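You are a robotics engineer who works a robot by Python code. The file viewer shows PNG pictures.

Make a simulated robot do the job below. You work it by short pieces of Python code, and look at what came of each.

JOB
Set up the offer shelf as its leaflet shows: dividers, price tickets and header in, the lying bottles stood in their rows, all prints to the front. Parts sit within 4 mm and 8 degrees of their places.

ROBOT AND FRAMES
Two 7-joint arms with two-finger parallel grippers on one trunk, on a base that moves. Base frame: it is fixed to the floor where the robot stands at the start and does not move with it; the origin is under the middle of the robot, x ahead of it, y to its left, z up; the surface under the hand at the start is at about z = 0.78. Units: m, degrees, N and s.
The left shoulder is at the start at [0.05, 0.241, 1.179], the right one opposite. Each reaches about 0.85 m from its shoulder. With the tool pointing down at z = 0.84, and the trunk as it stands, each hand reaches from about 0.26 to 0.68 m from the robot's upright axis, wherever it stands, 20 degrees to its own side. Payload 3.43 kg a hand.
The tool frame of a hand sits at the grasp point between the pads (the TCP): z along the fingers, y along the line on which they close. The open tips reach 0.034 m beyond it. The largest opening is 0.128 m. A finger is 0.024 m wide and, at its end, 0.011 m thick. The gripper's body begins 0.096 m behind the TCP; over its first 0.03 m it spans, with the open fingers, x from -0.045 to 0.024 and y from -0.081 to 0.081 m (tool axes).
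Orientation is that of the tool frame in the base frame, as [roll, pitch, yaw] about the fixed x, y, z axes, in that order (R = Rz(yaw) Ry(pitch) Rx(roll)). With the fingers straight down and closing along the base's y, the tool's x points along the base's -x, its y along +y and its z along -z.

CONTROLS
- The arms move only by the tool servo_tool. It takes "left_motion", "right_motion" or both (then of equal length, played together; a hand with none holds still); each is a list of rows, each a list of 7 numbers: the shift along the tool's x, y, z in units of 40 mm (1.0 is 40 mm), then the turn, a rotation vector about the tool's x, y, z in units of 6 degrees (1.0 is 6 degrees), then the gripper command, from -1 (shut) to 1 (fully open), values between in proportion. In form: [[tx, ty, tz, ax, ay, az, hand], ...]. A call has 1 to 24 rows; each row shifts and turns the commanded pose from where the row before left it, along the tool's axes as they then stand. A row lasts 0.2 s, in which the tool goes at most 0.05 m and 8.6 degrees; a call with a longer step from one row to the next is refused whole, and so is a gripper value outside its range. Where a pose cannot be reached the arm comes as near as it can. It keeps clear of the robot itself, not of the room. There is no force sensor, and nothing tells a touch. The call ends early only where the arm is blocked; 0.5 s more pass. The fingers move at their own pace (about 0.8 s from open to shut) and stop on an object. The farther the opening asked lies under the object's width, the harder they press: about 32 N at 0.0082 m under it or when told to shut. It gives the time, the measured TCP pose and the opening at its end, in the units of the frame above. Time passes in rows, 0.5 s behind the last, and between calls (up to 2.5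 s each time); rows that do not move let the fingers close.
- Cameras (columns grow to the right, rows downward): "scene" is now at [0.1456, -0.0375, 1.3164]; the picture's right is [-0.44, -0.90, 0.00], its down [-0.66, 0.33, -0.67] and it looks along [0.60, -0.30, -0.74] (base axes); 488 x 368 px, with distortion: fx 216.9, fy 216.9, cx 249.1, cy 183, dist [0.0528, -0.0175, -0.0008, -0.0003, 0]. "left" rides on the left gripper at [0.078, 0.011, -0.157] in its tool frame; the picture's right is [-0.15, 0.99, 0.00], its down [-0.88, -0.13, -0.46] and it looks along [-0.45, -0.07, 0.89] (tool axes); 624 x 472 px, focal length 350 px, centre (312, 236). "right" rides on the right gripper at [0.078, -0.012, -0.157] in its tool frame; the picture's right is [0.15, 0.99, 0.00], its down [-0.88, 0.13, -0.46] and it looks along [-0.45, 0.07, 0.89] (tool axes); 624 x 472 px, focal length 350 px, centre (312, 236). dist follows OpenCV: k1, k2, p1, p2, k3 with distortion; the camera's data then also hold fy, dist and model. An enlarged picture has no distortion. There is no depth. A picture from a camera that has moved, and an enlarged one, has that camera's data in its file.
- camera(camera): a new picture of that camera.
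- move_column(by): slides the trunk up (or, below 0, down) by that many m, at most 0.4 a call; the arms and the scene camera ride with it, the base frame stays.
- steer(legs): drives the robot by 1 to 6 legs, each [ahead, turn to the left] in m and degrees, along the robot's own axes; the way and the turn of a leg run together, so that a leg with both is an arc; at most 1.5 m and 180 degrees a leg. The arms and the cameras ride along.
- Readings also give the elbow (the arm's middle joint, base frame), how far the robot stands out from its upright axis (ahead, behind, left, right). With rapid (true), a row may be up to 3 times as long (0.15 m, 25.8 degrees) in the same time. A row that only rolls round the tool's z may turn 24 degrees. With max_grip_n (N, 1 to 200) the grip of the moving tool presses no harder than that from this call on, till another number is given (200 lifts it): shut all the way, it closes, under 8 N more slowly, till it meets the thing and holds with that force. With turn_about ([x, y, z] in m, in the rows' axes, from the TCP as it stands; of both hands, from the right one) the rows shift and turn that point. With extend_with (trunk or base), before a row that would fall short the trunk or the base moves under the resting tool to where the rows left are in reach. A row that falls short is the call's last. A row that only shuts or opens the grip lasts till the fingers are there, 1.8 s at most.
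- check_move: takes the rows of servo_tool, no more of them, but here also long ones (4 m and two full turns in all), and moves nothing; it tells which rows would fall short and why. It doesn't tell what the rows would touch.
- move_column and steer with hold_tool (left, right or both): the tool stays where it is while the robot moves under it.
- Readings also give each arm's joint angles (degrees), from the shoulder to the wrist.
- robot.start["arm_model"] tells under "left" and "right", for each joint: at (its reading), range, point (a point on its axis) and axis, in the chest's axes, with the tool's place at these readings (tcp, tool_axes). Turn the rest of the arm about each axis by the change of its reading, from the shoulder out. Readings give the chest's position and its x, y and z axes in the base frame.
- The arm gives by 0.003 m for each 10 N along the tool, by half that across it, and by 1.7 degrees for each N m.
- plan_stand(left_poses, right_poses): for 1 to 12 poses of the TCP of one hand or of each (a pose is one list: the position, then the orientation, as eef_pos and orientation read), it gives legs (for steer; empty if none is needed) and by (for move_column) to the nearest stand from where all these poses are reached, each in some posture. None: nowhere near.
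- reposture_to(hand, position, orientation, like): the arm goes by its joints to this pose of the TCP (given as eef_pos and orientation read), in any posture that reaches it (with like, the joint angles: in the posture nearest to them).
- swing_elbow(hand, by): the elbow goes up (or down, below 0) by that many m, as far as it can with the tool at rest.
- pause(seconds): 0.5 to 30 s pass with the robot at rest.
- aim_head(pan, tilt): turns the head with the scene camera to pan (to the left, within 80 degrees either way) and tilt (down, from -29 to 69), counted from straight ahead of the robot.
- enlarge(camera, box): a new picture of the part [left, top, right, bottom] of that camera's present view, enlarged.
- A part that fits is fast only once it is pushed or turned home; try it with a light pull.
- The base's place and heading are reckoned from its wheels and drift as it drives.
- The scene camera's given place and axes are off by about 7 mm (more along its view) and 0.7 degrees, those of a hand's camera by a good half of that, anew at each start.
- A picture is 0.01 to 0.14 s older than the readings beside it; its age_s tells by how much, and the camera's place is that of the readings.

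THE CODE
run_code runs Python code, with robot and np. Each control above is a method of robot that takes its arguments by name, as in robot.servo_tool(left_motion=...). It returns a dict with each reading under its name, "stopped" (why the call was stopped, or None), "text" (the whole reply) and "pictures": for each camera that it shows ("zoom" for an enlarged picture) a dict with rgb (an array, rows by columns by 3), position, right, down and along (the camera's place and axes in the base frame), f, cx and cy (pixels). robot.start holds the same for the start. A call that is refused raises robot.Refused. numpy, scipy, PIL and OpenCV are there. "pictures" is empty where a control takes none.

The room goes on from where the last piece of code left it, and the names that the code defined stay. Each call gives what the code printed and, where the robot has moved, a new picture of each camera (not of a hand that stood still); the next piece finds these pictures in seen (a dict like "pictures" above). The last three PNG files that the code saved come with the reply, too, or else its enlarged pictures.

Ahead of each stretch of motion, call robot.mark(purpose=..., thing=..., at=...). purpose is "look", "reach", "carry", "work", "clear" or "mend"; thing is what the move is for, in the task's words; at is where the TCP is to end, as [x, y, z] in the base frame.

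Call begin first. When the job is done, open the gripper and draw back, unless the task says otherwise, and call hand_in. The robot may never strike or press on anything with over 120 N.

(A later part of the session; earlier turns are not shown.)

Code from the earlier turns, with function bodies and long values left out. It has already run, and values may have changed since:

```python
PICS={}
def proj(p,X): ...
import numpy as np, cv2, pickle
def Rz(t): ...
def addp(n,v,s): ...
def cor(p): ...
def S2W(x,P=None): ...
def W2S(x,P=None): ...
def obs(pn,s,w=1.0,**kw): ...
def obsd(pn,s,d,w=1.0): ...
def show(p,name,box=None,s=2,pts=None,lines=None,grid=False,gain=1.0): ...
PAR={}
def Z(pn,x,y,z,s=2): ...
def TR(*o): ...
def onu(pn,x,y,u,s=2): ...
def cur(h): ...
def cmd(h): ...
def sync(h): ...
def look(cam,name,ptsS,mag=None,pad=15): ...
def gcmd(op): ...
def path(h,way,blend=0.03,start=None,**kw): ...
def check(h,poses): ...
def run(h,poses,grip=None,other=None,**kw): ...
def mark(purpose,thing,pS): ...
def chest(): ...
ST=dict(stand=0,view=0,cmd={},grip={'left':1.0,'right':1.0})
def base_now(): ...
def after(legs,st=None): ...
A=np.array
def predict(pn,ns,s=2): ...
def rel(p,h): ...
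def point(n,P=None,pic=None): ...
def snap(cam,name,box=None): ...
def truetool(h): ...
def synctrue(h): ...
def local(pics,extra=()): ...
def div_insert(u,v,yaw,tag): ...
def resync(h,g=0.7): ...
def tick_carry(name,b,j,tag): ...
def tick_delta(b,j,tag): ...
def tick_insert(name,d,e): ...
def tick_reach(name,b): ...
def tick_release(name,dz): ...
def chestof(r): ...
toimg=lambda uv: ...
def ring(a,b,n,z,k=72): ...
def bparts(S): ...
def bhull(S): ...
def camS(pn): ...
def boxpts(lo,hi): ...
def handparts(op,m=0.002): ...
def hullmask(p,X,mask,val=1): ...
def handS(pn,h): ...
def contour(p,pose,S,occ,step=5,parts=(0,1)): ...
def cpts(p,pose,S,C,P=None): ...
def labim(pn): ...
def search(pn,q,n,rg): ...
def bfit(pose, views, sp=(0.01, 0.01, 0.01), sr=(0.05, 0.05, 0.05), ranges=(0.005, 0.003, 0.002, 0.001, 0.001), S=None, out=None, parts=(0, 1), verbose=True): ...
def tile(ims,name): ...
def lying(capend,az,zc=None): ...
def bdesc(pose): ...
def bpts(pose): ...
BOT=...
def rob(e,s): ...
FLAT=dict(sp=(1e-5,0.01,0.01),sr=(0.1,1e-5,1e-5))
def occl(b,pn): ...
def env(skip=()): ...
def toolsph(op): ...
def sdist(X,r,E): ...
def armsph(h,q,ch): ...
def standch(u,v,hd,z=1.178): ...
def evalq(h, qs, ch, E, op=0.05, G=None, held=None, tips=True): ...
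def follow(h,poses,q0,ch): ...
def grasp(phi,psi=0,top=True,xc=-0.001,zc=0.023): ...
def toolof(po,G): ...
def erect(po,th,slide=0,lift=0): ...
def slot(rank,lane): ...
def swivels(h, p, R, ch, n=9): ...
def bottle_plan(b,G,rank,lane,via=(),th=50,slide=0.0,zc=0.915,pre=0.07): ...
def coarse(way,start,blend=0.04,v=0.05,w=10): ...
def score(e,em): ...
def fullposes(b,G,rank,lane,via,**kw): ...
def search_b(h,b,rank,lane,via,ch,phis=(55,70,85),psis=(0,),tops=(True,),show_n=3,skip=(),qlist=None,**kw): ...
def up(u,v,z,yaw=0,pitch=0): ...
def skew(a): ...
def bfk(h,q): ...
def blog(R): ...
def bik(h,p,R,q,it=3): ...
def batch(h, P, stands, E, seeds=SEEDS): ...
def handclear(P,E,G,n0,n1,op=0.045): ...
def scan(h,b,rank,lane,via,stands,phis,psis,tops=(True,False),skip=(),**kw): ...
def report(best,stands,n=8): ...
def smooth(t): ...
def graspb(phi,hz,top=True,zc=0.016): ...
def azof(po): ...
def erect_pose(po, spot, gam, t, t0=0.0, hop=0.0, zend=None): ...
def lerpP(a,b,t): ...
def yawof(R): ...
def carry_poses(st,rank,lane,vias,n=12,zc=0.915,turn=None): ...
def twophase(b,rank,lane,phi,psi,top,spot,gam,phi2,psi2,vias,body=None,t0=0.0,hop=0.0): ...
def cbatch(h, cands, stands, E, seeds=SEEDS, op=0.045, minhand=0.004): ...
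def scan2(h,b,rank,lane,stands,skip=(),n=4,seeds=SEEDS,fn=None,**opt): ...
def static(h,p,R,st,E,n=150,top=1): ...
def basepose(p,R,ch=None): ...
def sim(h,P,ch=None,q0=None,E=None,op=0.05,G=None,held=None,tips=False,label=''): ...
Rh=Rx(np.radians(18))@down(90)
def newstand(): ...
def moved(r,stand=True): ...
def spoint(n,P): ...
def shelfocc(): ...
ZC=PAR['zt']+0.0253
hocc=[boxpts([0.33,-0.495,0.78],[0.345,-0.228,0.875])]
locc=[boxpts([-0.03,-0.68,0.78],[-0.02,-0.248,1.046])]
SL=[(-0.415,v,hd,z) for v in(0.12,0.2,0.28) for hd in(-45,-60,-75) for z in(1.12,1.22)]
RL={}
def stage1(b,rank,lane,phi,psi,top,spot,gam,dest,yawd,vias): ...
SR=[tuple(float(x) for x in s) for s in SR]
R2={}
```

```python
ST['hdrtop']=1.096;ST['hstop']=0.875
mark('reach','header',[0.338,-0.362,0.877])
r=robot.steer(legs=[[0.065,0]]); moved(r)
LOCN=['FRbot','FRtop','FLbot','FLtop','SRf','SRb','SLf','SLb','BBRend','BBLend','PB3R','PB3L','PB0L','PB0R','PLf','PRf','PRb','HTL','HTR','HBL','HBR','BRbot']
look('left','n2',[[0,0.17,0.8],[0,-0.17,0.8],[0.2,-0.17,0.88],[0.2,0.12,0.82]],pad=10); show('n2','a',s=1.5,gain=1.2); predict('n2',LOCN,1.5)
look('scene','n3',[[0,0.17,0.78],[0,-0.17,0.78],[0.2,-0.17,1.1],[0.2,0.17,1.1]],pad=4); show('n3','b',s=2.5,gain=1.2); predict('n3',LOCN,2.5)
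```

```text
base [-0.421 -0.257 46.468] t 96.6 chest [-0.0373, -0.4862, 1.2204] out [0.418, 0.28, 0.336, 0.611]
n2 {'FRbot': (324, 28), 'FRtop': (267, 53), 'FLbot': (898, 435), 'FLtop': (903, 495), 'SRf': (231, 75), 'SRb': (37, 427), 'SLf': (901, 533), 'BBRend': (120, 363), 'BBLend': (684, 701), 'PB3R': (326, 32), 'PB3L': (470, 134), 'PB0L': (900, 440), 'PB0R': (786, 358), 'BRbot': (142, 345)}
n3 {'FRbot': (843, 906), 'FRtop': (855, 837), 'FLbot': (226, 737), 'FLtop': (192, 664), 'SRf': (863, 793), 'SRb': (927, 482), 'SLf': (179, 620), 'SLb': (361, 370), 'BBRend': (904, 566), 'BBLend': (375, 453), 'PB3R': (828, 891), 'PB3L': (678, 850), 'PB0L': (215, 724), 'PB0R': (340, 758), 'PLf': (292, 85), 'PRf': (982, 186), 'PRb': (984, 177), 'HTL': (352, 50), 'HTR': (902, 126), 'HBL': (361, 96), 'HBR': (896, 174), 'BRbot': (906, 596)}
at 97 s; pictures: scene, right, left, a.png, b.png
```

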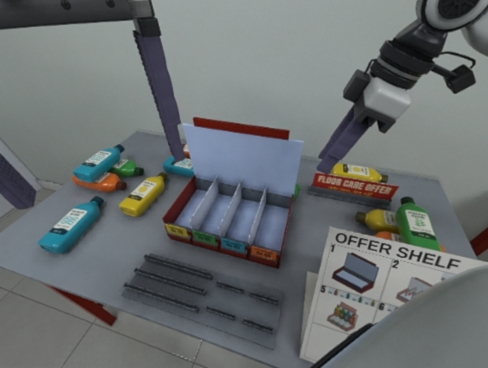

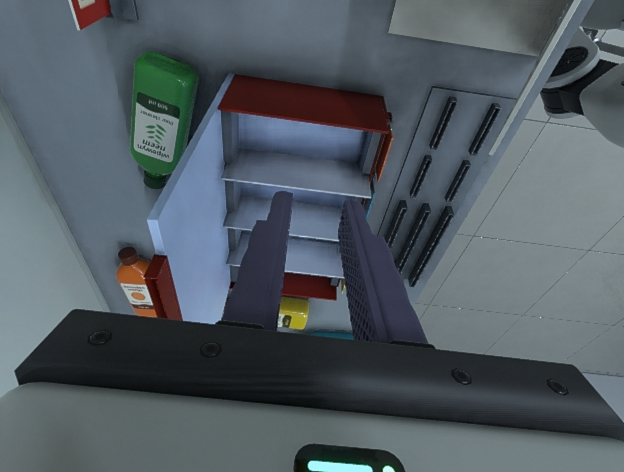

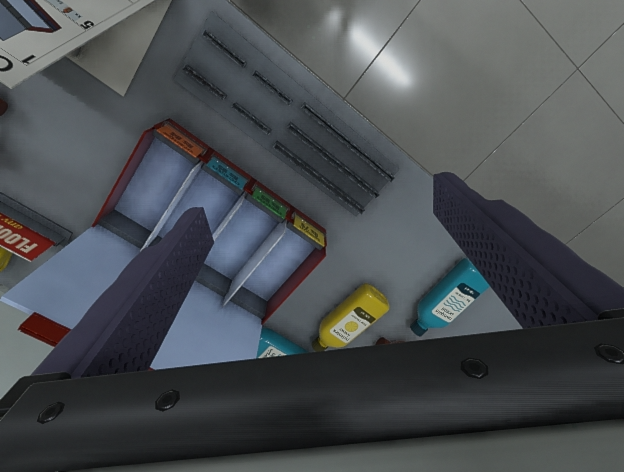

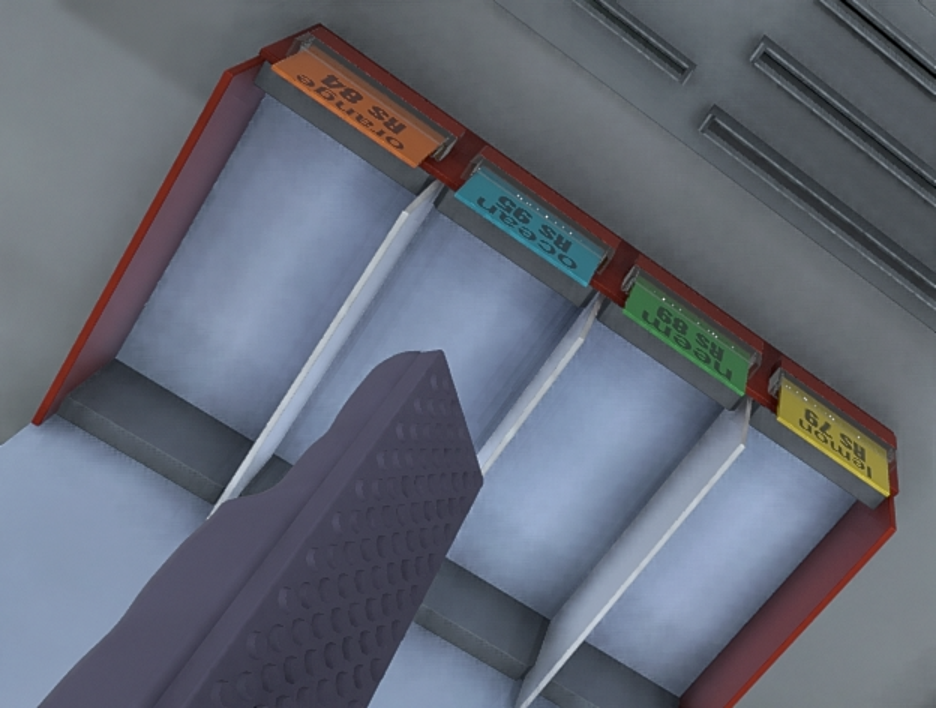

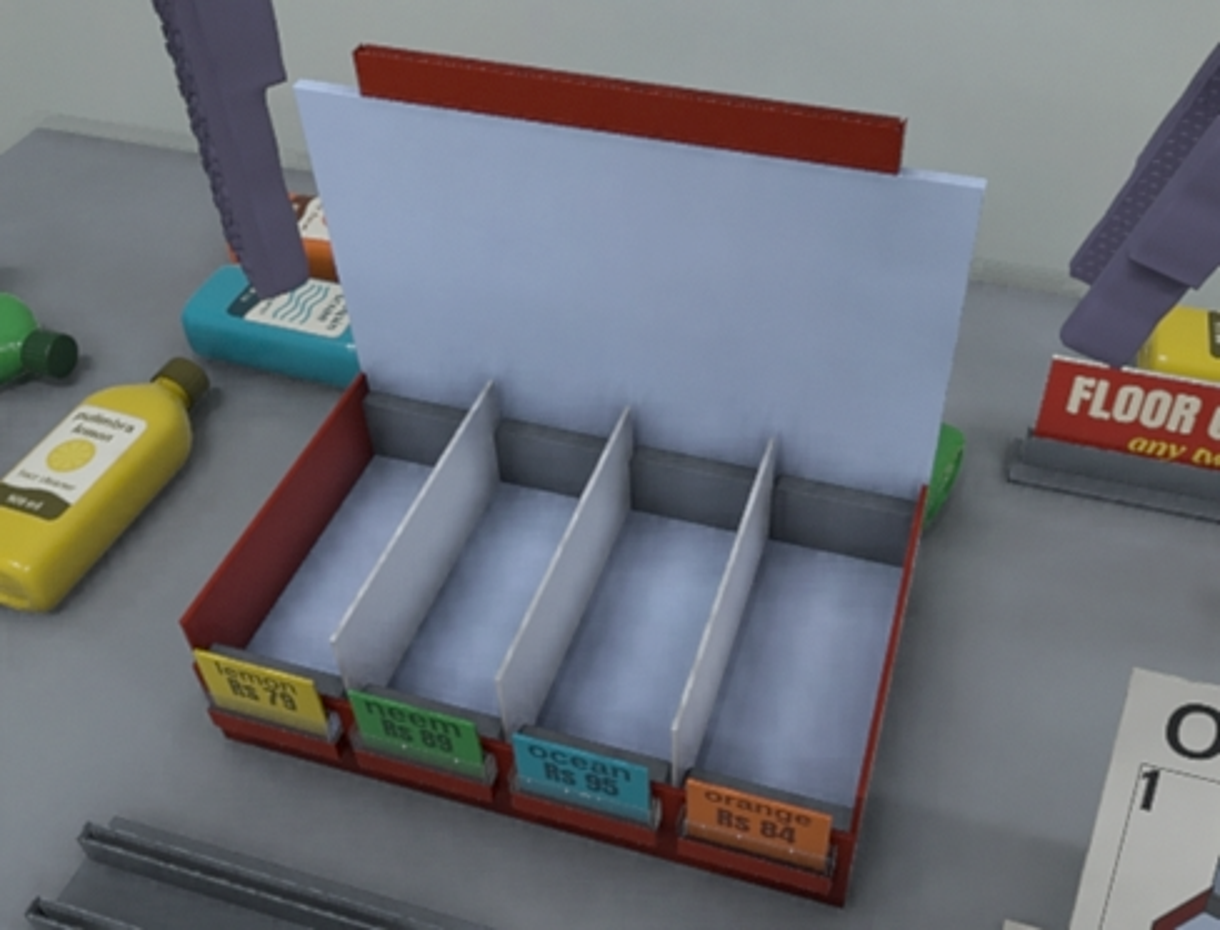

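```python
obs('n2',1.5,FRbot=(320,23),FRtop=(261,50),SRf=(224,72),SRb=(32,423),BBRend=(116,358),BBLend=(682,697),SLf=(896,531),FLtop=(899,493))
obs('n3',2.5,FRbot=(843,906),FRtop=(854,834),FLbot=(226,736),SLf=(180,622),SLb=(362,372),SRb=(927,485),BBRend=(903,568),BBLend=(376,455),PLf=(293,88),PRf=(985,188),PRb=(986,179),HTL=(354,52),HTR=(905,125),HBL=(362,97),HBR=(899,173),PB3R=(829,891))
local(['n2','n3'],['st2_']); print(base_now())
print('header L',TR(('m4',110,194,2.5),('m5',313,433,1.5),('m6',173,571,1.5)))
snap('right','o2',[90,220,220,320]); BOT['O2']=bfit(BOT['O2'],{'o2':shelfocc()+handS('o2','right'),'h30_l':occl('O2','h30_l')},**FLAT,ranges=(0.01,0.006,0.003,0.002));print('O2',bdesc(BOT['O2']))
snap('right','g3',[90,40,300,200]); BOT['G3']=bfit(BOT['G3'],{'g3':shelfocc(),'m1':shelfocc()},**FLAT,ranges=(0.004,0.002,0.002));print('G3',bdesc(BOT['G3']))
sync('right')
mark('reach','header',[0.339,-0.366,0.875])
P=path('right',[(A([0.26,-0.36,1.05]),Rh),(A([0.339,-0.366,0.97]),Rh),(A([0.339,-0.366,0.935]),Rh)],blend=[0.05,0.02],rampout=3)
sim('right',P,E=env(['hstand']),op=0.03); txt=check('right',P);print(txt);assert txt.startswith('every')
r=run('right',P,gcmd(0.03))
snap('right','p1',[200,90,440,272]); show('p1','a',s=1.5,lines=[S2W([[0.339,-0.2305,0.872],[0.339,-0.492,0.872]])])
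look('scene','p2',[[0.338,-0.23,0.87],[0.338,-0.495,0.87],[0.338,-0.495,0.78]],pad=6); show('p2','b',s=2,pts=S2W([[0.338,-0.2305,0.872],[0.338,-0.492,0.872]]))
```

```text
rms px 0.55 n 24
[(('n3', 'FRtop'), (0.8, 1.7))]
(np.float64(-0.4218692461767064), np.float64(-0.2550917261294505), np.float64(46.475979809222245))
header L (array([ 0.3352, -0.2309,  0.8739]), [0.4, 0.6, 0.6])
fit n 74 med mm 0.33 d mm [  0.  -11.5   6.3] deg [-4.47  0.    0.  ]
O2 bottom [0.3997 0.3889 0.8039] capend [0.415  0.193  0.8039] az -85.5 elev -0.00
fit n 247 med mm 0.5 d mm [-0.   0.1  0.2] deg [-0.03 -0.   -0.  ]
G3 bottom [ 0.278  -0.1829  0.8039] capend [0.3314 0.0062 0.8039] az 74.2 elev 0.00
 n 11 err 0.0000 q [99, 77, -116, 55, 120, -71, -73] {'arm': (0.0972, ('upper', 'leaf4', 4)), 'hand': (0.1013, ('finger', 'panel', 1)), 'self': (0.2271, 0), 'jm': (21.4201, (6, 1)), 'ext': (0.0507, 10)}
every row is in reach
right t=99.1 S [ 0.3402 -0.3663  0.9362] err mm [ 1.2 -0.3  1.2] deg [ 0.   -0.1   0.05] open 0.0299 q [93.5, 78.0, -109.3, 54.7, 117.6, -71.3, -72.9] elbow [ 0.06 -0.53  1.22] chest [-0.0368, -0.4874, 1.2248]
at 99 s; pictures: scene, right, a.png, b.png
```

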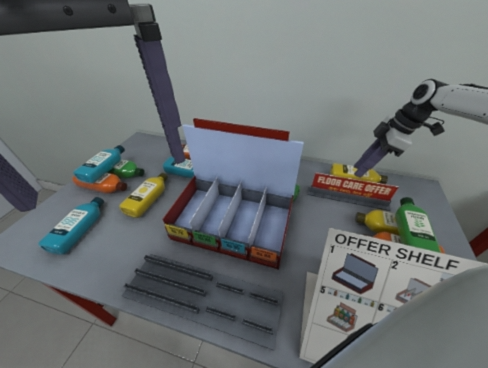

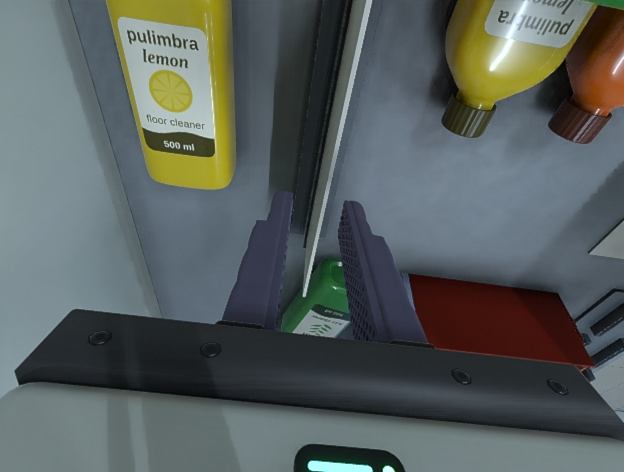

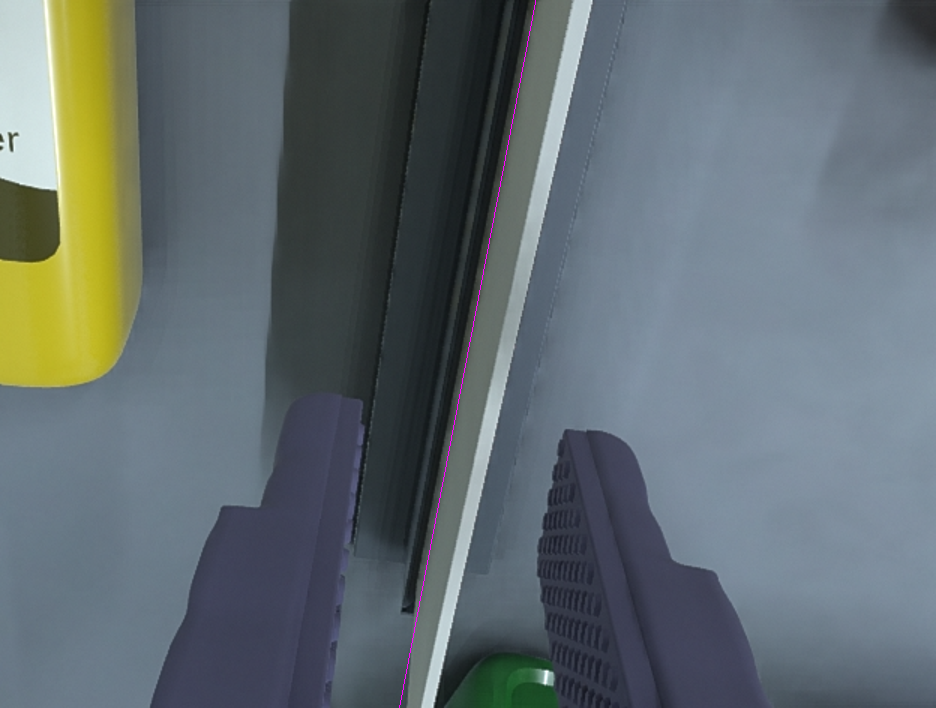

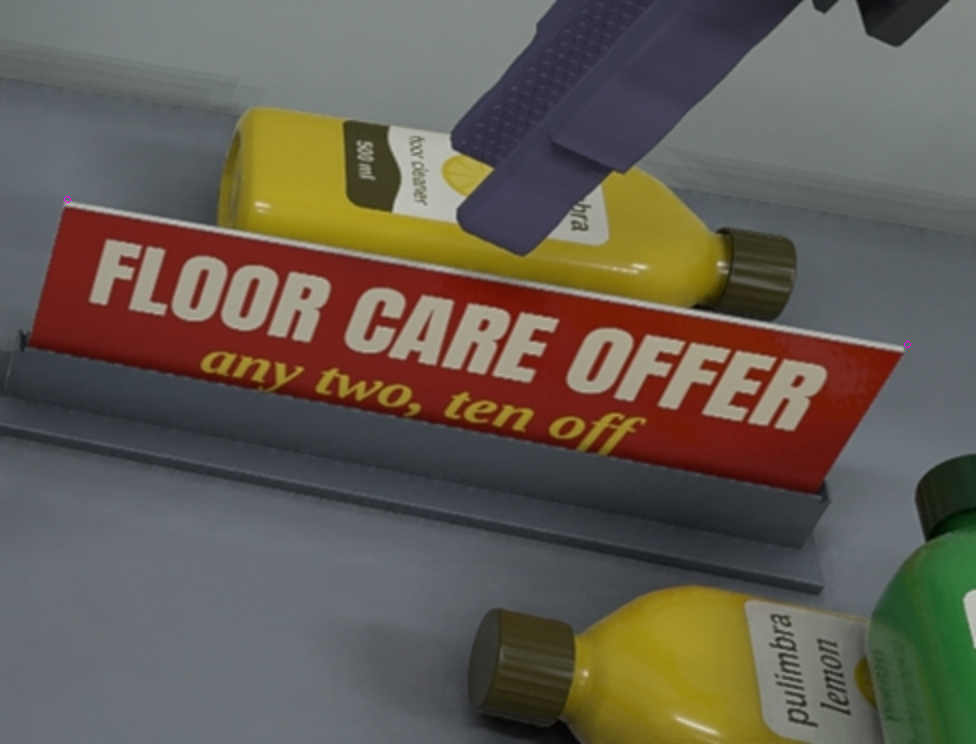

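```python
snap('right','p3',[280,200,624,460]); show('p3','a',s=2,box=[0,0,624,330],gain=1.2); predict('p3',LOCN)
snap('right','p4',[400,0,624,170]); snap('right','p5',[80,0,340,200])
for b,v in(('Y2','p4'),('O3','p4'),('Y3','p5')):
    occ=[bpts(BOT['G2'])]+([bpts(BOT['Y2'])] if b=='O3' else [])
    x=bfit(BOT[b],{v:occ},**FLAT,ranges=(0.008,0.005,0.003,0.002),out='b' if b=='Y2' else None);print(b,bdesc(BOT[b]),'\n  ',bdesc(x))
print(Z('p1',581,1,0.874,1.5),Z('p1',427,707,0.874,1.5))
```

```text
p3 {'FRbot': (1008, 330), 'FRtop': (1103, 502), 'FLbot': (611, 700), 'FLtop': (641, 834), 'SRf': (1144, 596), 'SRb': (511, 524), 'SLf': (649, 904), 'SLb': (255, 867), 'BBRend': (510, 368), 'BBLend': (276, 739), 'PB3R': (1060, 419), 'PB3L': (934, 521), 'PB0L': (648, 754), 'PB0R': (713, 701), 'BRbot': (461, 261)}
fit n 121 med mm 0.29 d mm [-0.   4.3  0. ] deg [ 2.52 -0.    0.  ]
Y2 bottom [ 0.2353 -0.5751  0.8039] capend [ 0.2319 -0.3786  0.8039] az 91.0 elev 0.00 
   bottom [ 0.2266 -0.5751  0.8039] capend [ 0.2318 -0.3787  0.8039] az 88.5 elev 0.00
fit n 64 med mm 0.16 d mm [-0.  4.  2.] deg [ 0.78 -0.    0.  ]
O3 bottom [ 0.1472 -0.5862  0.8039] capend [ 0.1504 -0.3897  0.8039] az 89.1 elev -0.00 
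   bottom [ 0.1419 -0.5841  0.8039] capend [ 0.1477 -0.3877  0.8039] az 88.3 elev 0.00
fit n 209 med mm 0.55 d mm [-0.  -3.1 -3.2] deg [-2.11  0.   -0.  ]
Y3 bottom [ 0.4538 -0.3004  0.8039] capend [ 0.4491 -0.4968  0.8039] az -91.4 elev -0.00 
   bottom [ 0.447  -0.2971  0.8039] capend [ 0.4496 -0.4936  0.8039] az -89.2 elev -0.00
[ 0.333  -0.4213  0.874 ] [ 0.3333 -0.2643  0.874 ]
at 99 s; pictures: a.png, b.png
```

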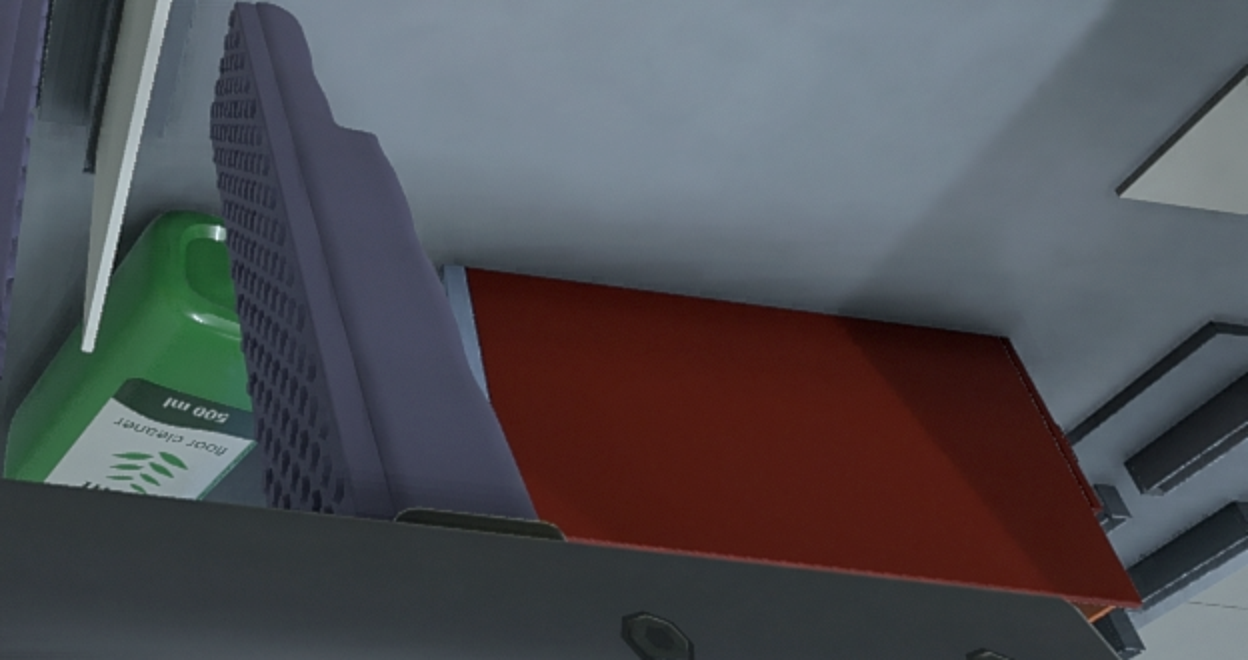

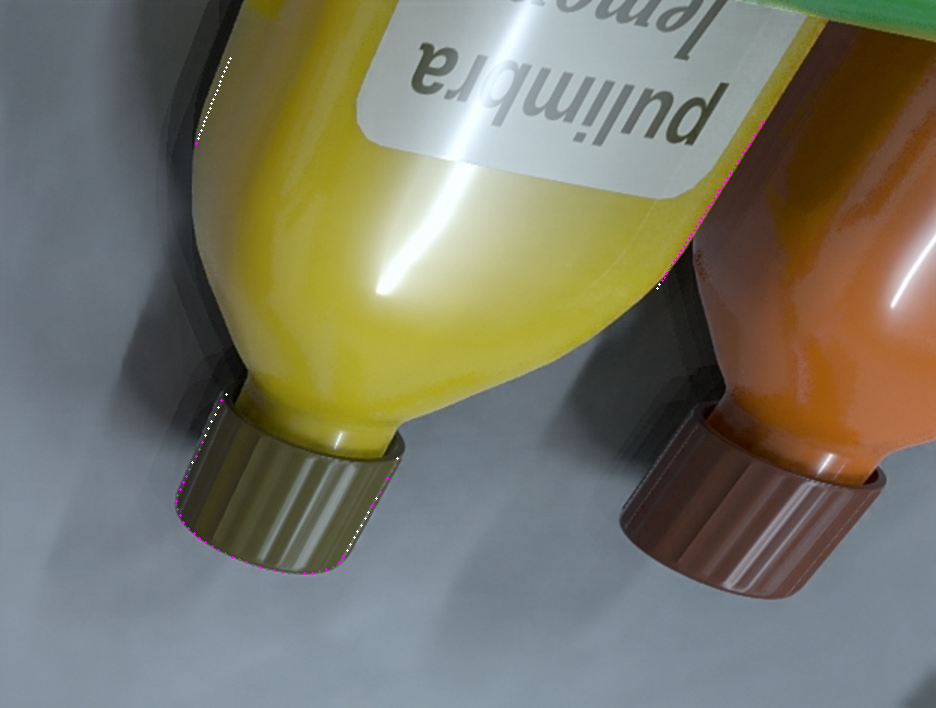

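```python
for n,v in dict(hdL=(0.334,-0.231,0.874),hdR=(0.334,-0.492,0.874)).items():
    for i,x in enumerate(S2W(v)): addp('X_%s%d'%(n,i),x,0.02)
obs('p3',2,FRbot=(1008,336),SRf=(1140,600),BRbot=(465,266),hdL=(87,351))
obs('p2',2,hdL=(66,204),hdR=(904,349)); obs('m5',1.5,hdL=(305,433)); obs('m6',1.5,hdL=(172,572)); obs('m4',2.5,hdL=(110,194),hdR=(779,304)); obs('hd0',2.5,hdR=(903,273))
local(['p2','p3','m5','m6','m4','hd0','n2','n3','m1','m2','m3'],['st2_','X_hd'])
hL,hR=W2S(point('hdL')),W2S(point('hdR'));print(hL,hR,truetool('right')[0],base_now())
print(Z('p1',581,1,hL[2],1.5),Z('p1',427,707,hL[2],1.5))
synctrue('right')
uh=(Z('p1',581,1,hL[2],1.5)[0]+Z('p1',427,707,hL[2],1.5)[0])/2; assert 0.331<uh<0.337
pg=A([uh,(hL[1]+hR[1])/2-0.005,hL[2]+0.003])
mark('reach','header',pg)
r=run('right',path('right',[(pg+[0,0,0.04],Rh),(pg,Rh)],v=0.016,blend=0.01),gcmd(0.02))
```

```text
rms px 0.6 n 69
[(('m1', 'SRb'), (-0.4, -1.6)), (('n3', 'FRtop'), (0.7, 1.8))]
[ 0.3351 -0.2314  0.8751] [ 0.338  -0.4925  0.8726] [ 0.3417 -0.3684  0.9361] (np.float64(-0.4205390587865036), np.float64(-0.2563948567315122), np.float64(46.50274314662875))
[ 0.3347 -0.4238  0.8751] [ 0.3349 -0.2678  0.8751]
right t=100.7 S [ 0.335  -0.3664  0.8785] err mm [0.2 0.5 0.4] deg [ 0.1  -0.19  0.04] open 0.0199 q [88.1, 75.5, -116.0, 53.4, 126.2, -62.2, -77.1] elbow [ 0.07 -0.52  1.21] chest [-0.0369, -0.4863, 1.2228]
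at 101 s; pictures: scene, right
```

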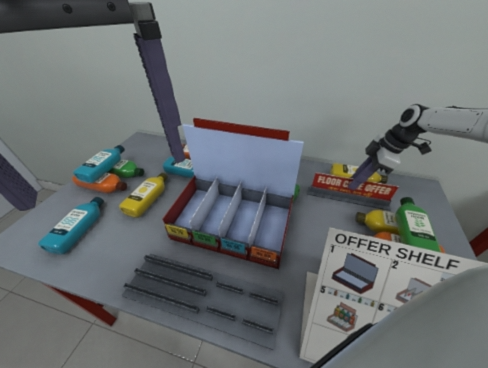

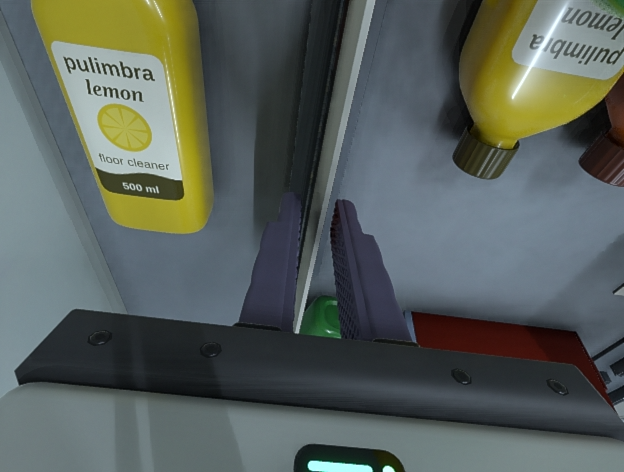

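```python
snap('right','q0'); snap('right','q1',[0,0,320,242])
c0=cmd('right');pc,Rcur=cur('right')
for k,x in dict(LT=(pc[0],-0.2312,0.8745),RT=(pc[0],-0.4922,0.8745),LB=(pc[0],-0.2312,0.7845),RB=(pc[0],-0.4922,0.7845)).items():
    o=Rcur.T@(A(x)-pc)
    for i in range(3): addp('T_h%s%d'%(k,i),o[i],(0.003,0.0007,0.004)[i])
mark('carry','header',[0.2058,-0.005,1.165])
P=path('right',[(c0[0]+[0,0,0.06],Rh),(A([0.28,-0.26,1.21]),Rh),(A([0.2058,-0.0045,1.215]),Rh),(A([0.2058,-0.0045,1.198]),Rh)],blend=[0.02,0.06,0.008],ramp=3,v=0.04)
sim('right',P,E=env(['hstand']),op=0.003); txt=check('right',P);print(txt);assert txt.startswith('every')
r=run('right',[c0]+P,-1)
ST['hstop']=0.81
TH_=['@right:h'+k for k in('LT','RT','LB','RB')]
look('scene','q2',[[0.205,0.15,1.06],[0.205,0.1,1.2]],mag=5); show('q2','a',s=2); predict('q2',['HTL','HBL','HKL','PLf']+TH_)
look('scene','q3',[[0.205,-0.15,1.06],[0.205,-0.1,1.2]],mag=5); show('q3','b',s=2); predict('q3',['HTR','HBR','HKR','PRf','PRb']+TH_)
snap('right','q4',[230,0,430,330]); show('q4','c',s=2); predict('q4',['HTR','HKR','HTL','HKL','PRf','PRb','PLf']+TH_)
```

```text
n 19 err 0.0000 q [116, 36, -101, 55, 112, -89, -23] {'arm': (0.0986, ('upper', 'leaf4', 0)), 'hand': (0.0815, ('finger', 'Y3', 0)), 'self': (0.317, 17), 'jm': (13.9608, (6, 10)), 'ext': (0.0481, 0)}
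every row is in reach
right t=105.3 S [ 0.2081 -0.0031  1.1981] err mm [2.3 1.4 0.1] deg [0.1  0.1  0.03] open 0.0017 q [115.9, 35.8, -100.1, 54.5, 111.6, -89.9, -23.5] elbow [ 0.07 -0.33  1.33] chest [-0.0369, -0.4863, 1.2227]
q2 {'HTL': (473, 527), 'HBL': (489, 606), 'HKL': (489, 512), 'PLf': (370, 588), '@right:hLT': (416, 133), '@right:hLB': (482, 478)}
q3 {'HTR': (512, 542), 'HBR': (501, 625), 'HKR': (517, 524), 'PRf': (650, 646), 'PRb': (654, 631), '@right:hRT': (546, 117), '@right:hRB': (501, 485)}
q4 {'HTL': (557, 743), 'HKL': (531, 740), 'PLf': (548, 759), '@right:hLB': (538, 763)}
at 105 s; pictures: scene, right, a.png, b.png, c.png
```

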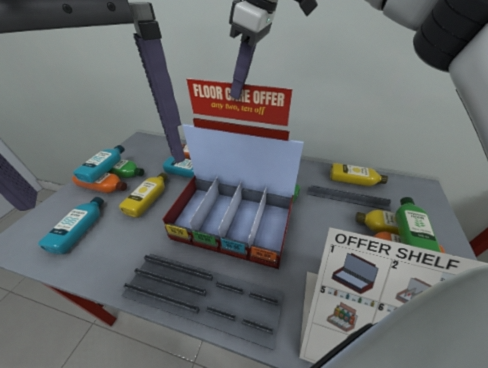

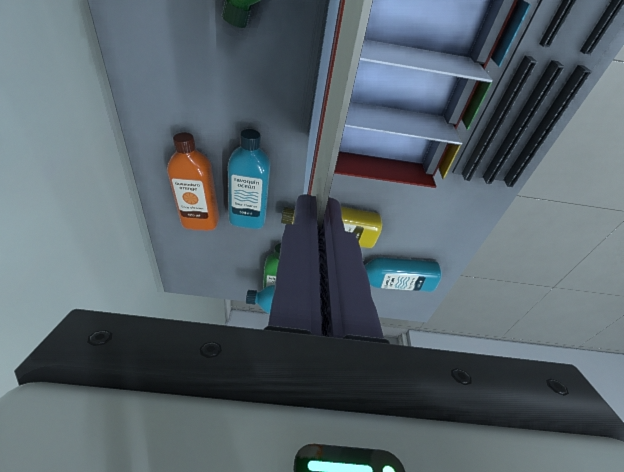

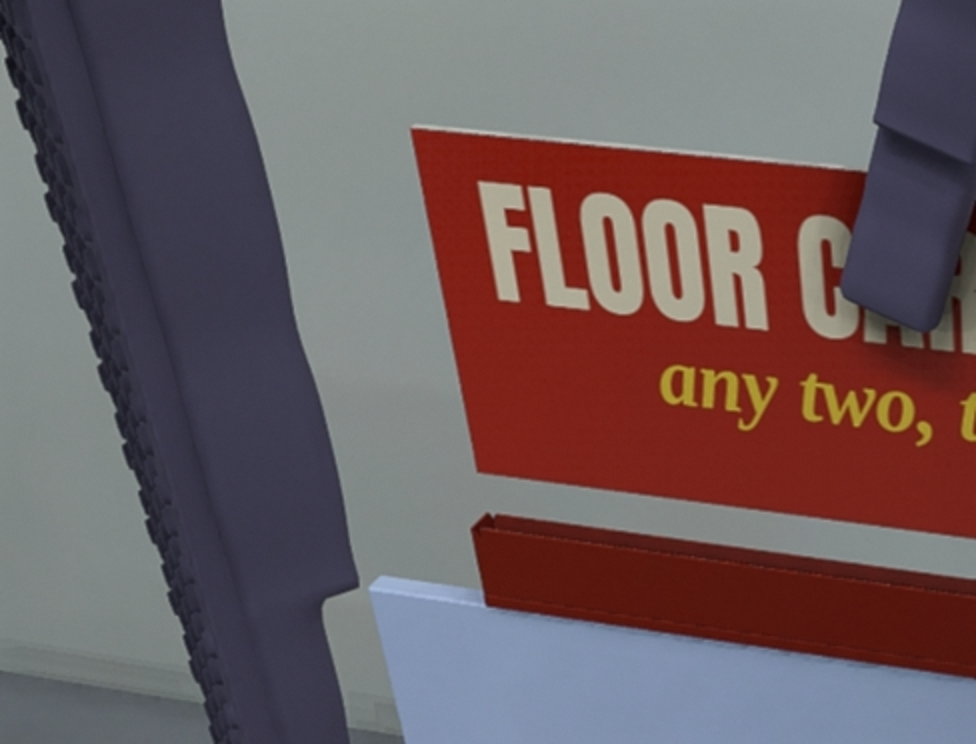

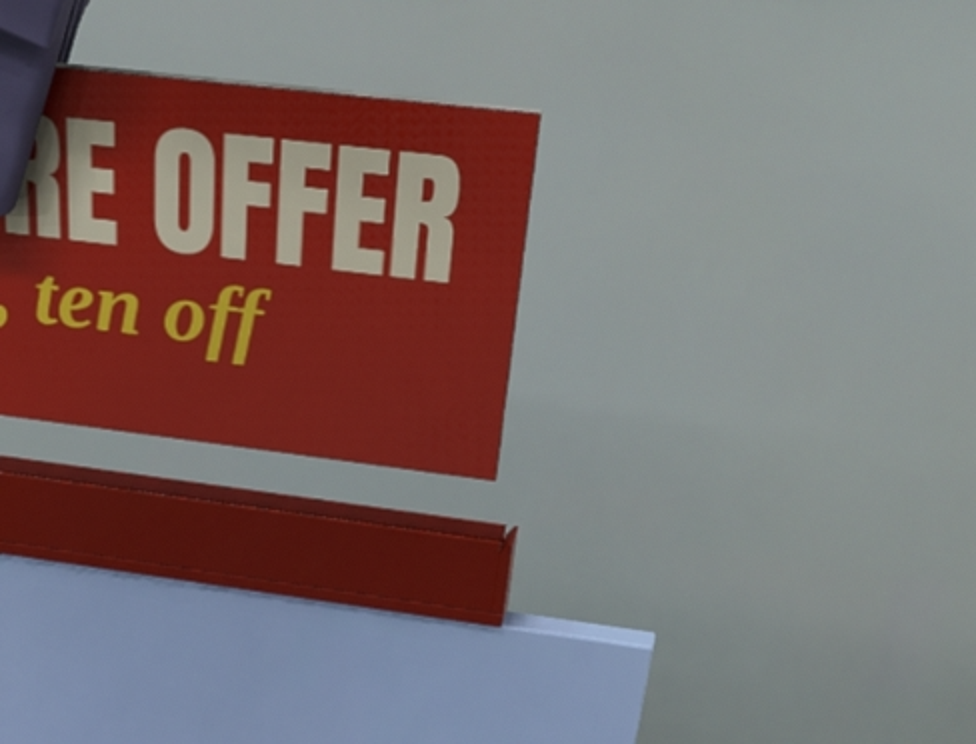

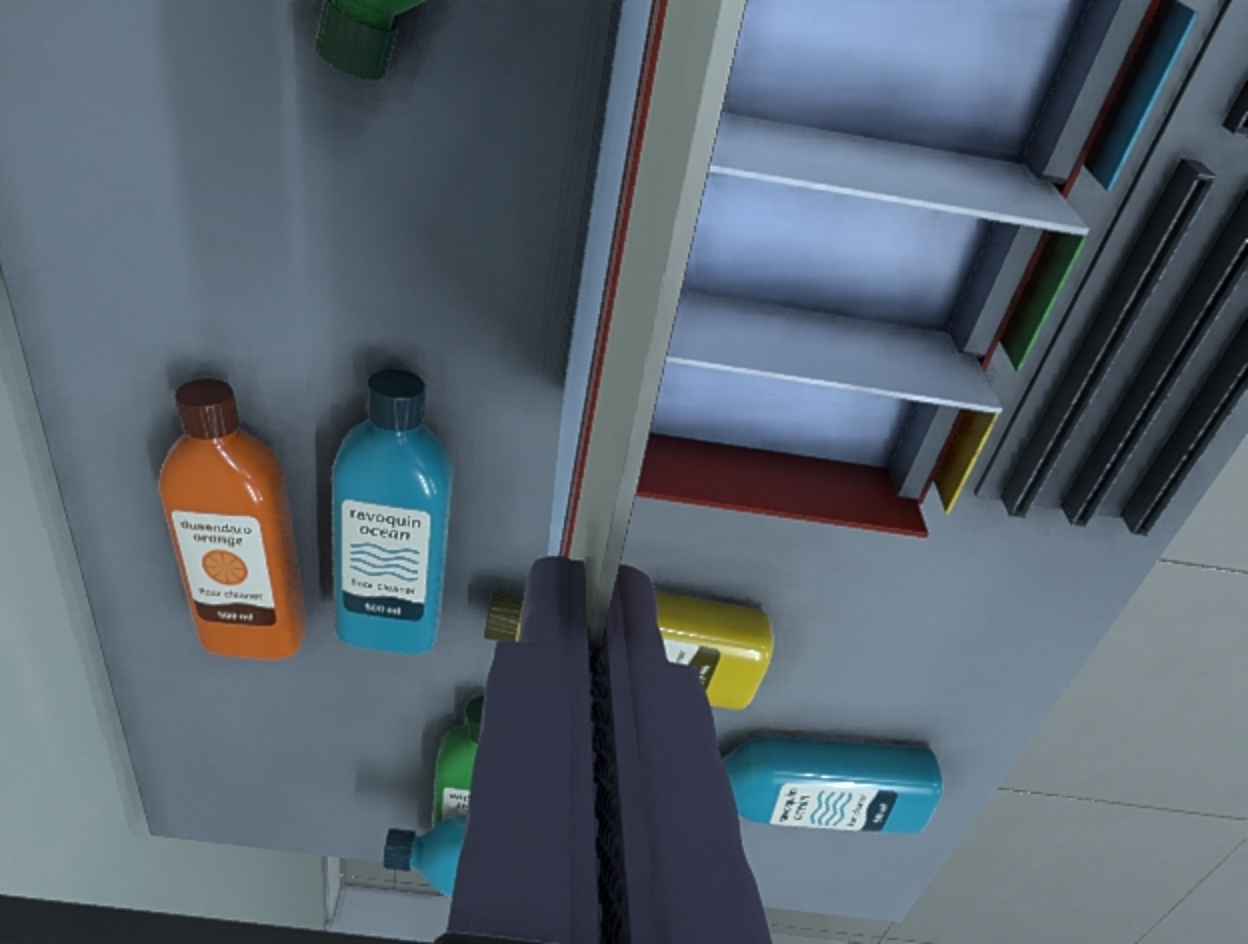

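```python
obsd('q2',2,{'HTL':(472,529),'HBL':(486,606),'HKL':(488,513),'PLf':(369,589),'@right:hLT':(413,127),'@right:hLB':(478,472)})
obsd('q3',2,{'HTR':(511,544),'HBR':(501,627),'HKR':(517,526),'PRf':(651,648),'PRb':(655,633),'@right:hRT':(540,112),'@right:hRB':(496,480)})
obs('q4',2,SLf=(926,536),FTLend=(897,496))
local(['q2','q3','q4'],['T_h'])
X={n:W2S(point(n,pic=PICS['q2'])) for n in TH_};print(X,truetool('right')[0],cmd('right')[0])
snap('right','q5',[290,0,394,130]); 
ub=PAR['uH']+PAR['tH'];zH=PAR['zH']
bl=[X['@right:hLB']+[0.0015,0,0],X['@right:hRB']+[0.0015,0,0]]
show('q5','a',s=2,box=[100,0,520,472],gain=1.3)
print('holder back top',[tuple((q*2-[200,0]).round()) for q in proj(cor('q5'),S2W([[ub,-0.02,zH],[ub,0.02,zH]]))])
print('header back bottom',[tuple((q*2-[200,0]).round()) for q in proj(cor('q5'),S2W([bl[0]+(bl[1]-bl[0])*t for t in(0.58,0.42)]))])
look('left','q6',[[0.205,-0.134,1.09]],mag=4); show('q6','b',s=1.5); predict('q6',['HTR','HKR','HBR','PRf','PRb'],1.5)
print(proj(cor('q6'),S2W(X['@right:hRB']))*1.5)
snap('right','q7',[130,100,420,320])
```

```text
rms px 0.34 n 15
[]
{'@right:hLT': array([0.2079, 0.1322, 1.1956]), '@right:hRT': array([ 0.208 , -0.1273,  1.1954]), '@right:hLB': array([0.2074, 0.1325, 1.106 ]), '@right:hRB': array([ 0.2075, -0.1275,  1.1058])} [ 0.208  -0.0031  1.1982] [ 0.2058 -0.0045  1.198 ]
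holder back top [(np.float64(275.0), np.float64(842.0)), (np.float64(216.0), np.float64(1189.0))]
header back bottom [(np.float64(285.0), np.float64(928.0)), (np.float64(222.0), np.float64(1290.0))]
q6 {'HTR': (130, 350), 'HKR': (114, 379), 'HBR': (218, 268), 'PRf': (22, 175), 'PRb': (10, 199)}
[[101.5504 434.7013]]
at 105 s; pictures: a.png, b.png
```

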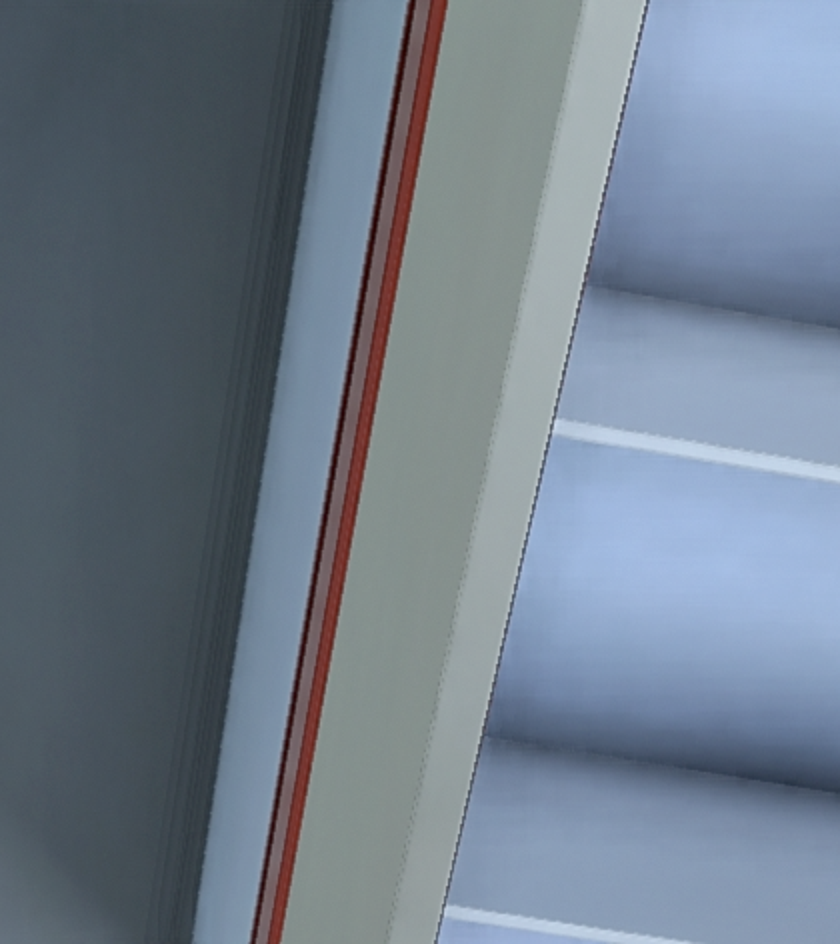

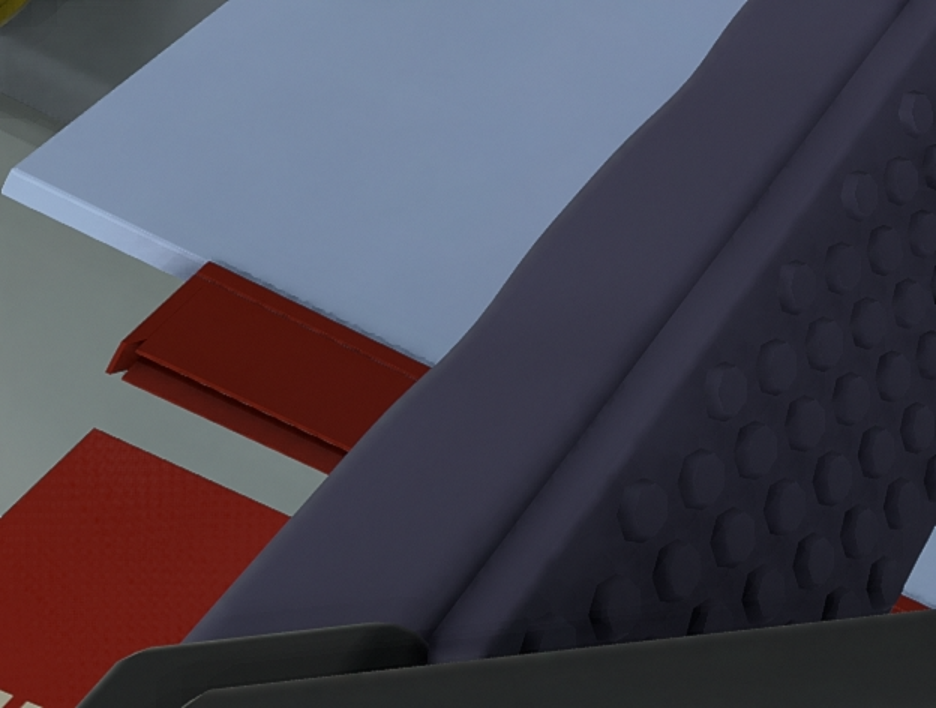

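```python
c0,Rc0=cmd('right'); d=A([-0.0018,-0.0025,0])
mark('carry','header',c0+d-[0,0,0.039])
P=path('right',[(c0+d-[0,0,0.004],Rc0),(c0+d-[0,0,0.039],Rc0)],v=0.006,ramp=1.5,blend=0.002)
r=run('right',P)
look('scene','r1',[[0.205,0.15,1.05],[0.205,-0.15,1.18]],pad=4); show('r1','a',s=2)
print({n:W2S(point(n,pic=PICS['r1'])).round(4) for n in TH_}); predict('r1',TH_+['HTL','HTR'])
```

```text
right t=107.1 S [ 0.2041 -0.0055  1.1669] err mm [0.1 1.5 7.9] deg [ 0.1  -0.29  0.01] open 0.0017 q [114.4, 39.0, -102.3, 61.1, 111.4, -85.0, -21.5] elbow [ 0.08 -0.34  1.32] chest [-0.0372, -0.4866, 1.222]
{'@right:hLT': array([0.2042, 0.1298, 1.1643]), '@right:hRT': array([ 0.204 , -0.1297,  1.1641]), '@right:hLB': array([0.2043, 0.1301, 1.0747]), '@right:hRB': array([ 0.2042, -0.1299,  1.0744])}
r1 {'@right:hLT': (24, 189), '@right:hRT': (861, 281), '@right:hLB': (75, 452), '@right:hRB': (827, 561), 'HTL': (51, 407), 'HTR': (845, 516)}
at 107 s; pictures: scene, right, a.png
```

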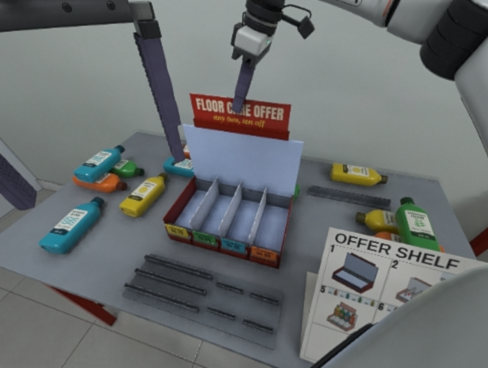

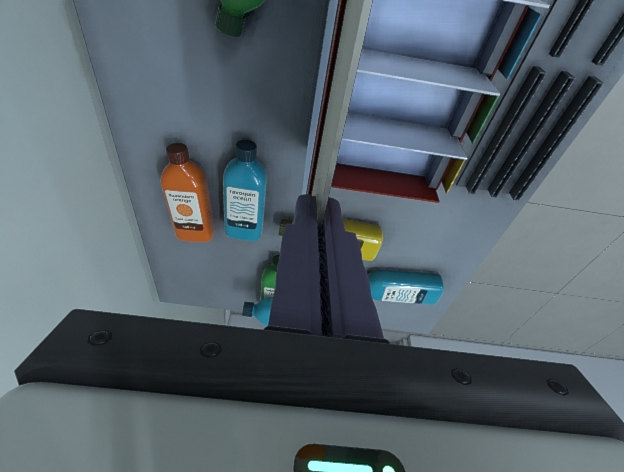

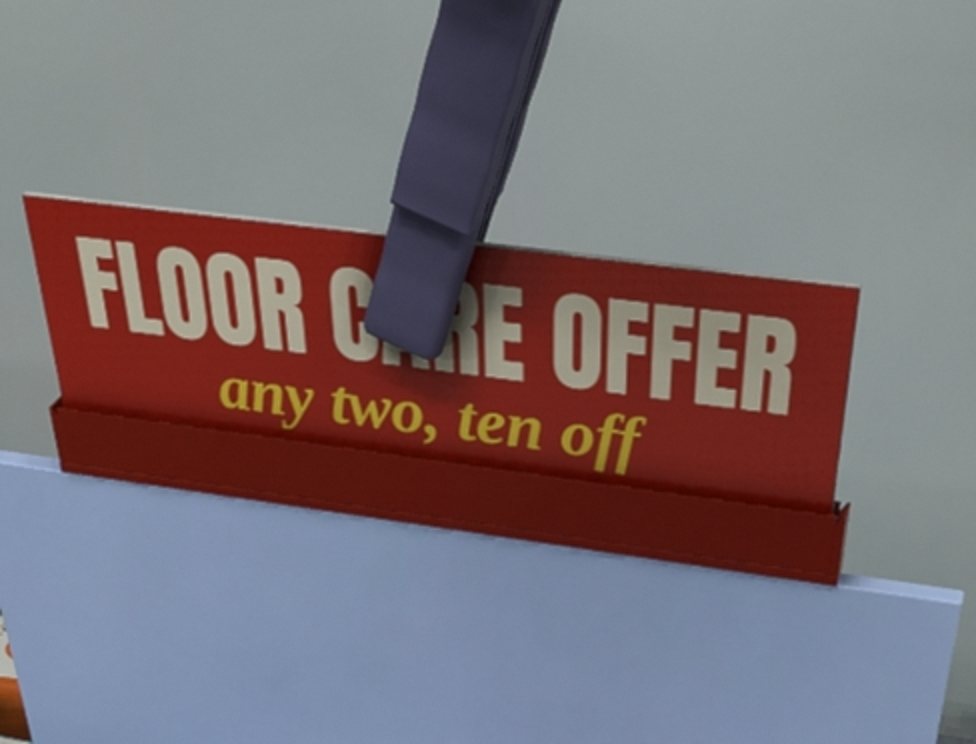

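```python
obs('r1',2,HTL=(50,407),HTR=(844,516),HBL=(62,471),HBR=(837,585),PRf=(959,604),PRb=(962,590)); local(['r1'])
print('header top',onu('r1',23,196,0.2043),onu('r1',860,288,0.2043),'holder floor',onu('h30_hr',611,414,PAR['uH']),onu('h30_hl',149,490,PAR['uH']))
for b,v,occ in(('O2','q7',[]),('B2','q7',[])):
    BOT[b]=bfit(BOT[b],{v:handS(v,'right')},**FLAT,ranges=(0.006,0.004,0.003,0.002));print(b,bdesc(BOT[b]))
BOT['Y2']=lying([0.2318,-0.3787],89.5,ZC);BOT['O3']=lying([0.148,-0.388],89,ZC);BOT['Y3']=lying([0.4496,-0.4936],-89.2,ZC)
ST['hdrtop']=1.164
src=open('lib7.py').read()
src=src.replace("np.c_[0.6+jm/30,arm/0.04","np.c_[np.minimum(0.6+jm/30,np.abs(q[:,5])/0.5),arm/0.04")
open('lib7.py','w').write(src);exec(src)
def here(): c,Rc=chest();return [(float(c[0]),float(c[1]),float(yawof(Rc)),float(c[2]))]
def top_n(n=6):
    s=set()
    for r in scan2.res:
        k=(r[1],r[4][5]>0)
        if k in s: continue
        s.add(k);print('  ',round(r[0],2),r[3].round(1),{k:v for k,v in scan2.combos[r[1]].items() if k!='vias'},np.degrees(r[4]).round(0).astype(int).tolist(),np.degrees(r[5]).round(0).astype(int).tolist())
        if len(s)>=n: break
print(here())
scan2('right','G2',0,1,here(),[],n=0,phi=[65,75,88],psi=[0],top=[True,False],spot=[(0.17,-0.29),(0.24,-0.29)],gam=[70,90,105],phi2=[15],psi2=[0],vias=[[(0.135,-0.25),(0.135,0.0)]],t0=[0.0,0.25],hop=[0.02],body=[0.11]);top_n(8)
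```

```text
rms px 0.35 n 6
[]
header top [0.2043 0.1306 1.1617] [ 0.2043 -0.1297  1.1619] holder floor [ 0.2012 -0.1334  1.072 ] [0.2012 0.1337 1.0722]
fit n 86 med mm 0.24 d mm [-0.   3.4 -0.7] deg [ 0.52  0.   -0.  ]
O2 bottom [0.4039 0.39   0.8039] capend [0.4175 0.1939 0.8039] az -86.1 elev -0.00
fit n 86 med mm 0.33 d mm [-0.   3.6  1.2] deg [ 0.72  0.   -0.  ]
B2 bottom [0.3085 0.3665 0.8039] capend [0.3052 0.17   0.8039] az -90.9 elev -0.00
[(-0.4236196082851656, -0.2581612697031283, 46.53712266245613, 1.222)]
G2 72 cands; refused {('hand', 'O3'): 12, ('hand', 'Y2'): 10} alive [632, 608, 540, 366, 265, 176, 176, 163, 163, 90] stands ok 1 1s
   1.19 [1.  2.  4.7 1.6 1.1] {'phi': 65, 'psi': 0, 'top': True, 'spot': (0.24, -0.29), 'gam': 105, 'phi2': 15, 'psi2': 0, 't0': 0.0, 'hop': 0.02, 'body': 0.11} [80, 84, -95, 51, -75, 102, 14] [108, 22, -116, 67, -82, 79, 89]
   1.01 [0.9 1.7 4.7 1.6 1.1] {'phi': 65, 'psi': 0, 'top': True, 'spot': (0.24, -0.29), 'gam': 105, 'phi2': 15, 'psi2': 0, 't0': 0.25, 'hop': 0.02, 'body': 0.11} [43, 82, -48, 51, -85, 107, 15] [99, 25, -100, 67, -95, 87, 89]
   0.93 [0.8 2.1 4.7 1.7 1.1] {'phi': 65, 'psi': 0, 'top': True, 'spot': (0.24, -0.29), 'gam': 90, 'phi2': 15, 'psi2': 0, 't0': 0.0, 'hop': 0.02, 'body': 0.11} [73, 84, -87, 51, -77, 103, 14] [97, 25, -96, 67, -98, 89, 89]
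   0.87 [0.7 2.  4.7 1.7 1.1] {'phi': 65, 'psi': 0, 'top': True, 'spot': (0.17, -0.29), 'gam': 105, 'phi2': 15, 'psi2': 0, 't0': 0.0, 'hop': 0.02, 'body': 0.11} [73, 84, -87, 51, -77, 103, 14] [96, 25, -95, 67, -99, 90, 89]
   0.79 [0.6 1.6 4.7 1.7 1.1] {'phi': 65, 'psi': 0, 'top': True, 'spot': (0.17, -0.29), 'gam': 105, 'phi2': 15, 'psi2': 0, 't0': 0.25, 'hop': 0.02, 'body': 0.11} [80, 84, -95, 51, -75, 102, 14] [97, 25, -96, 67, -98, 89, 89]
   0.79 [0.6 1.8 4.7 2.7 1.1] {'phi': 75, 'psi': 0, 'top': True, 'spot': (0.24, -0.29), 'gam': 90, 'phi2': 15, 'psi2': 0, 't0': 0.0, 'hop': 0.02, 'body': 0.11} [39, 96, -57, 71, -74, 89, 22] [96, 25, -95, 67, -99, 90, 89]
   0.79 [0.6 1.8 4.7 2.8 1.1] {'phi': 75, 'psi': 0, 'top': True, 'spot': (0.17, -0.29), 'gam': 105, 'phi2': 15, 'psi2': 0, 't0': 0.0, 'hop': 0.02, 'body': 0.11} [39, 96, -57, 71, -74, 89, 22] [96, 25, -95, 67, -99, 90, 89]
   0.79 [0.6 2.  4.7 1.7 1.1] {'phi': 65, 'psi': 0, 'top': True, 'spot': (0.24, -0.29), 'gam': 90, 'phi2': 15, 'psi2': 0, 't0': 0.25, 'hop': 0.02, 'body': 0.11} [73, 84, -87, 51, -77, 103, 14] [98, 25, -98, 67, -96, 88, 89]
at 107 s; pictures: none, as the robot has not moved
```

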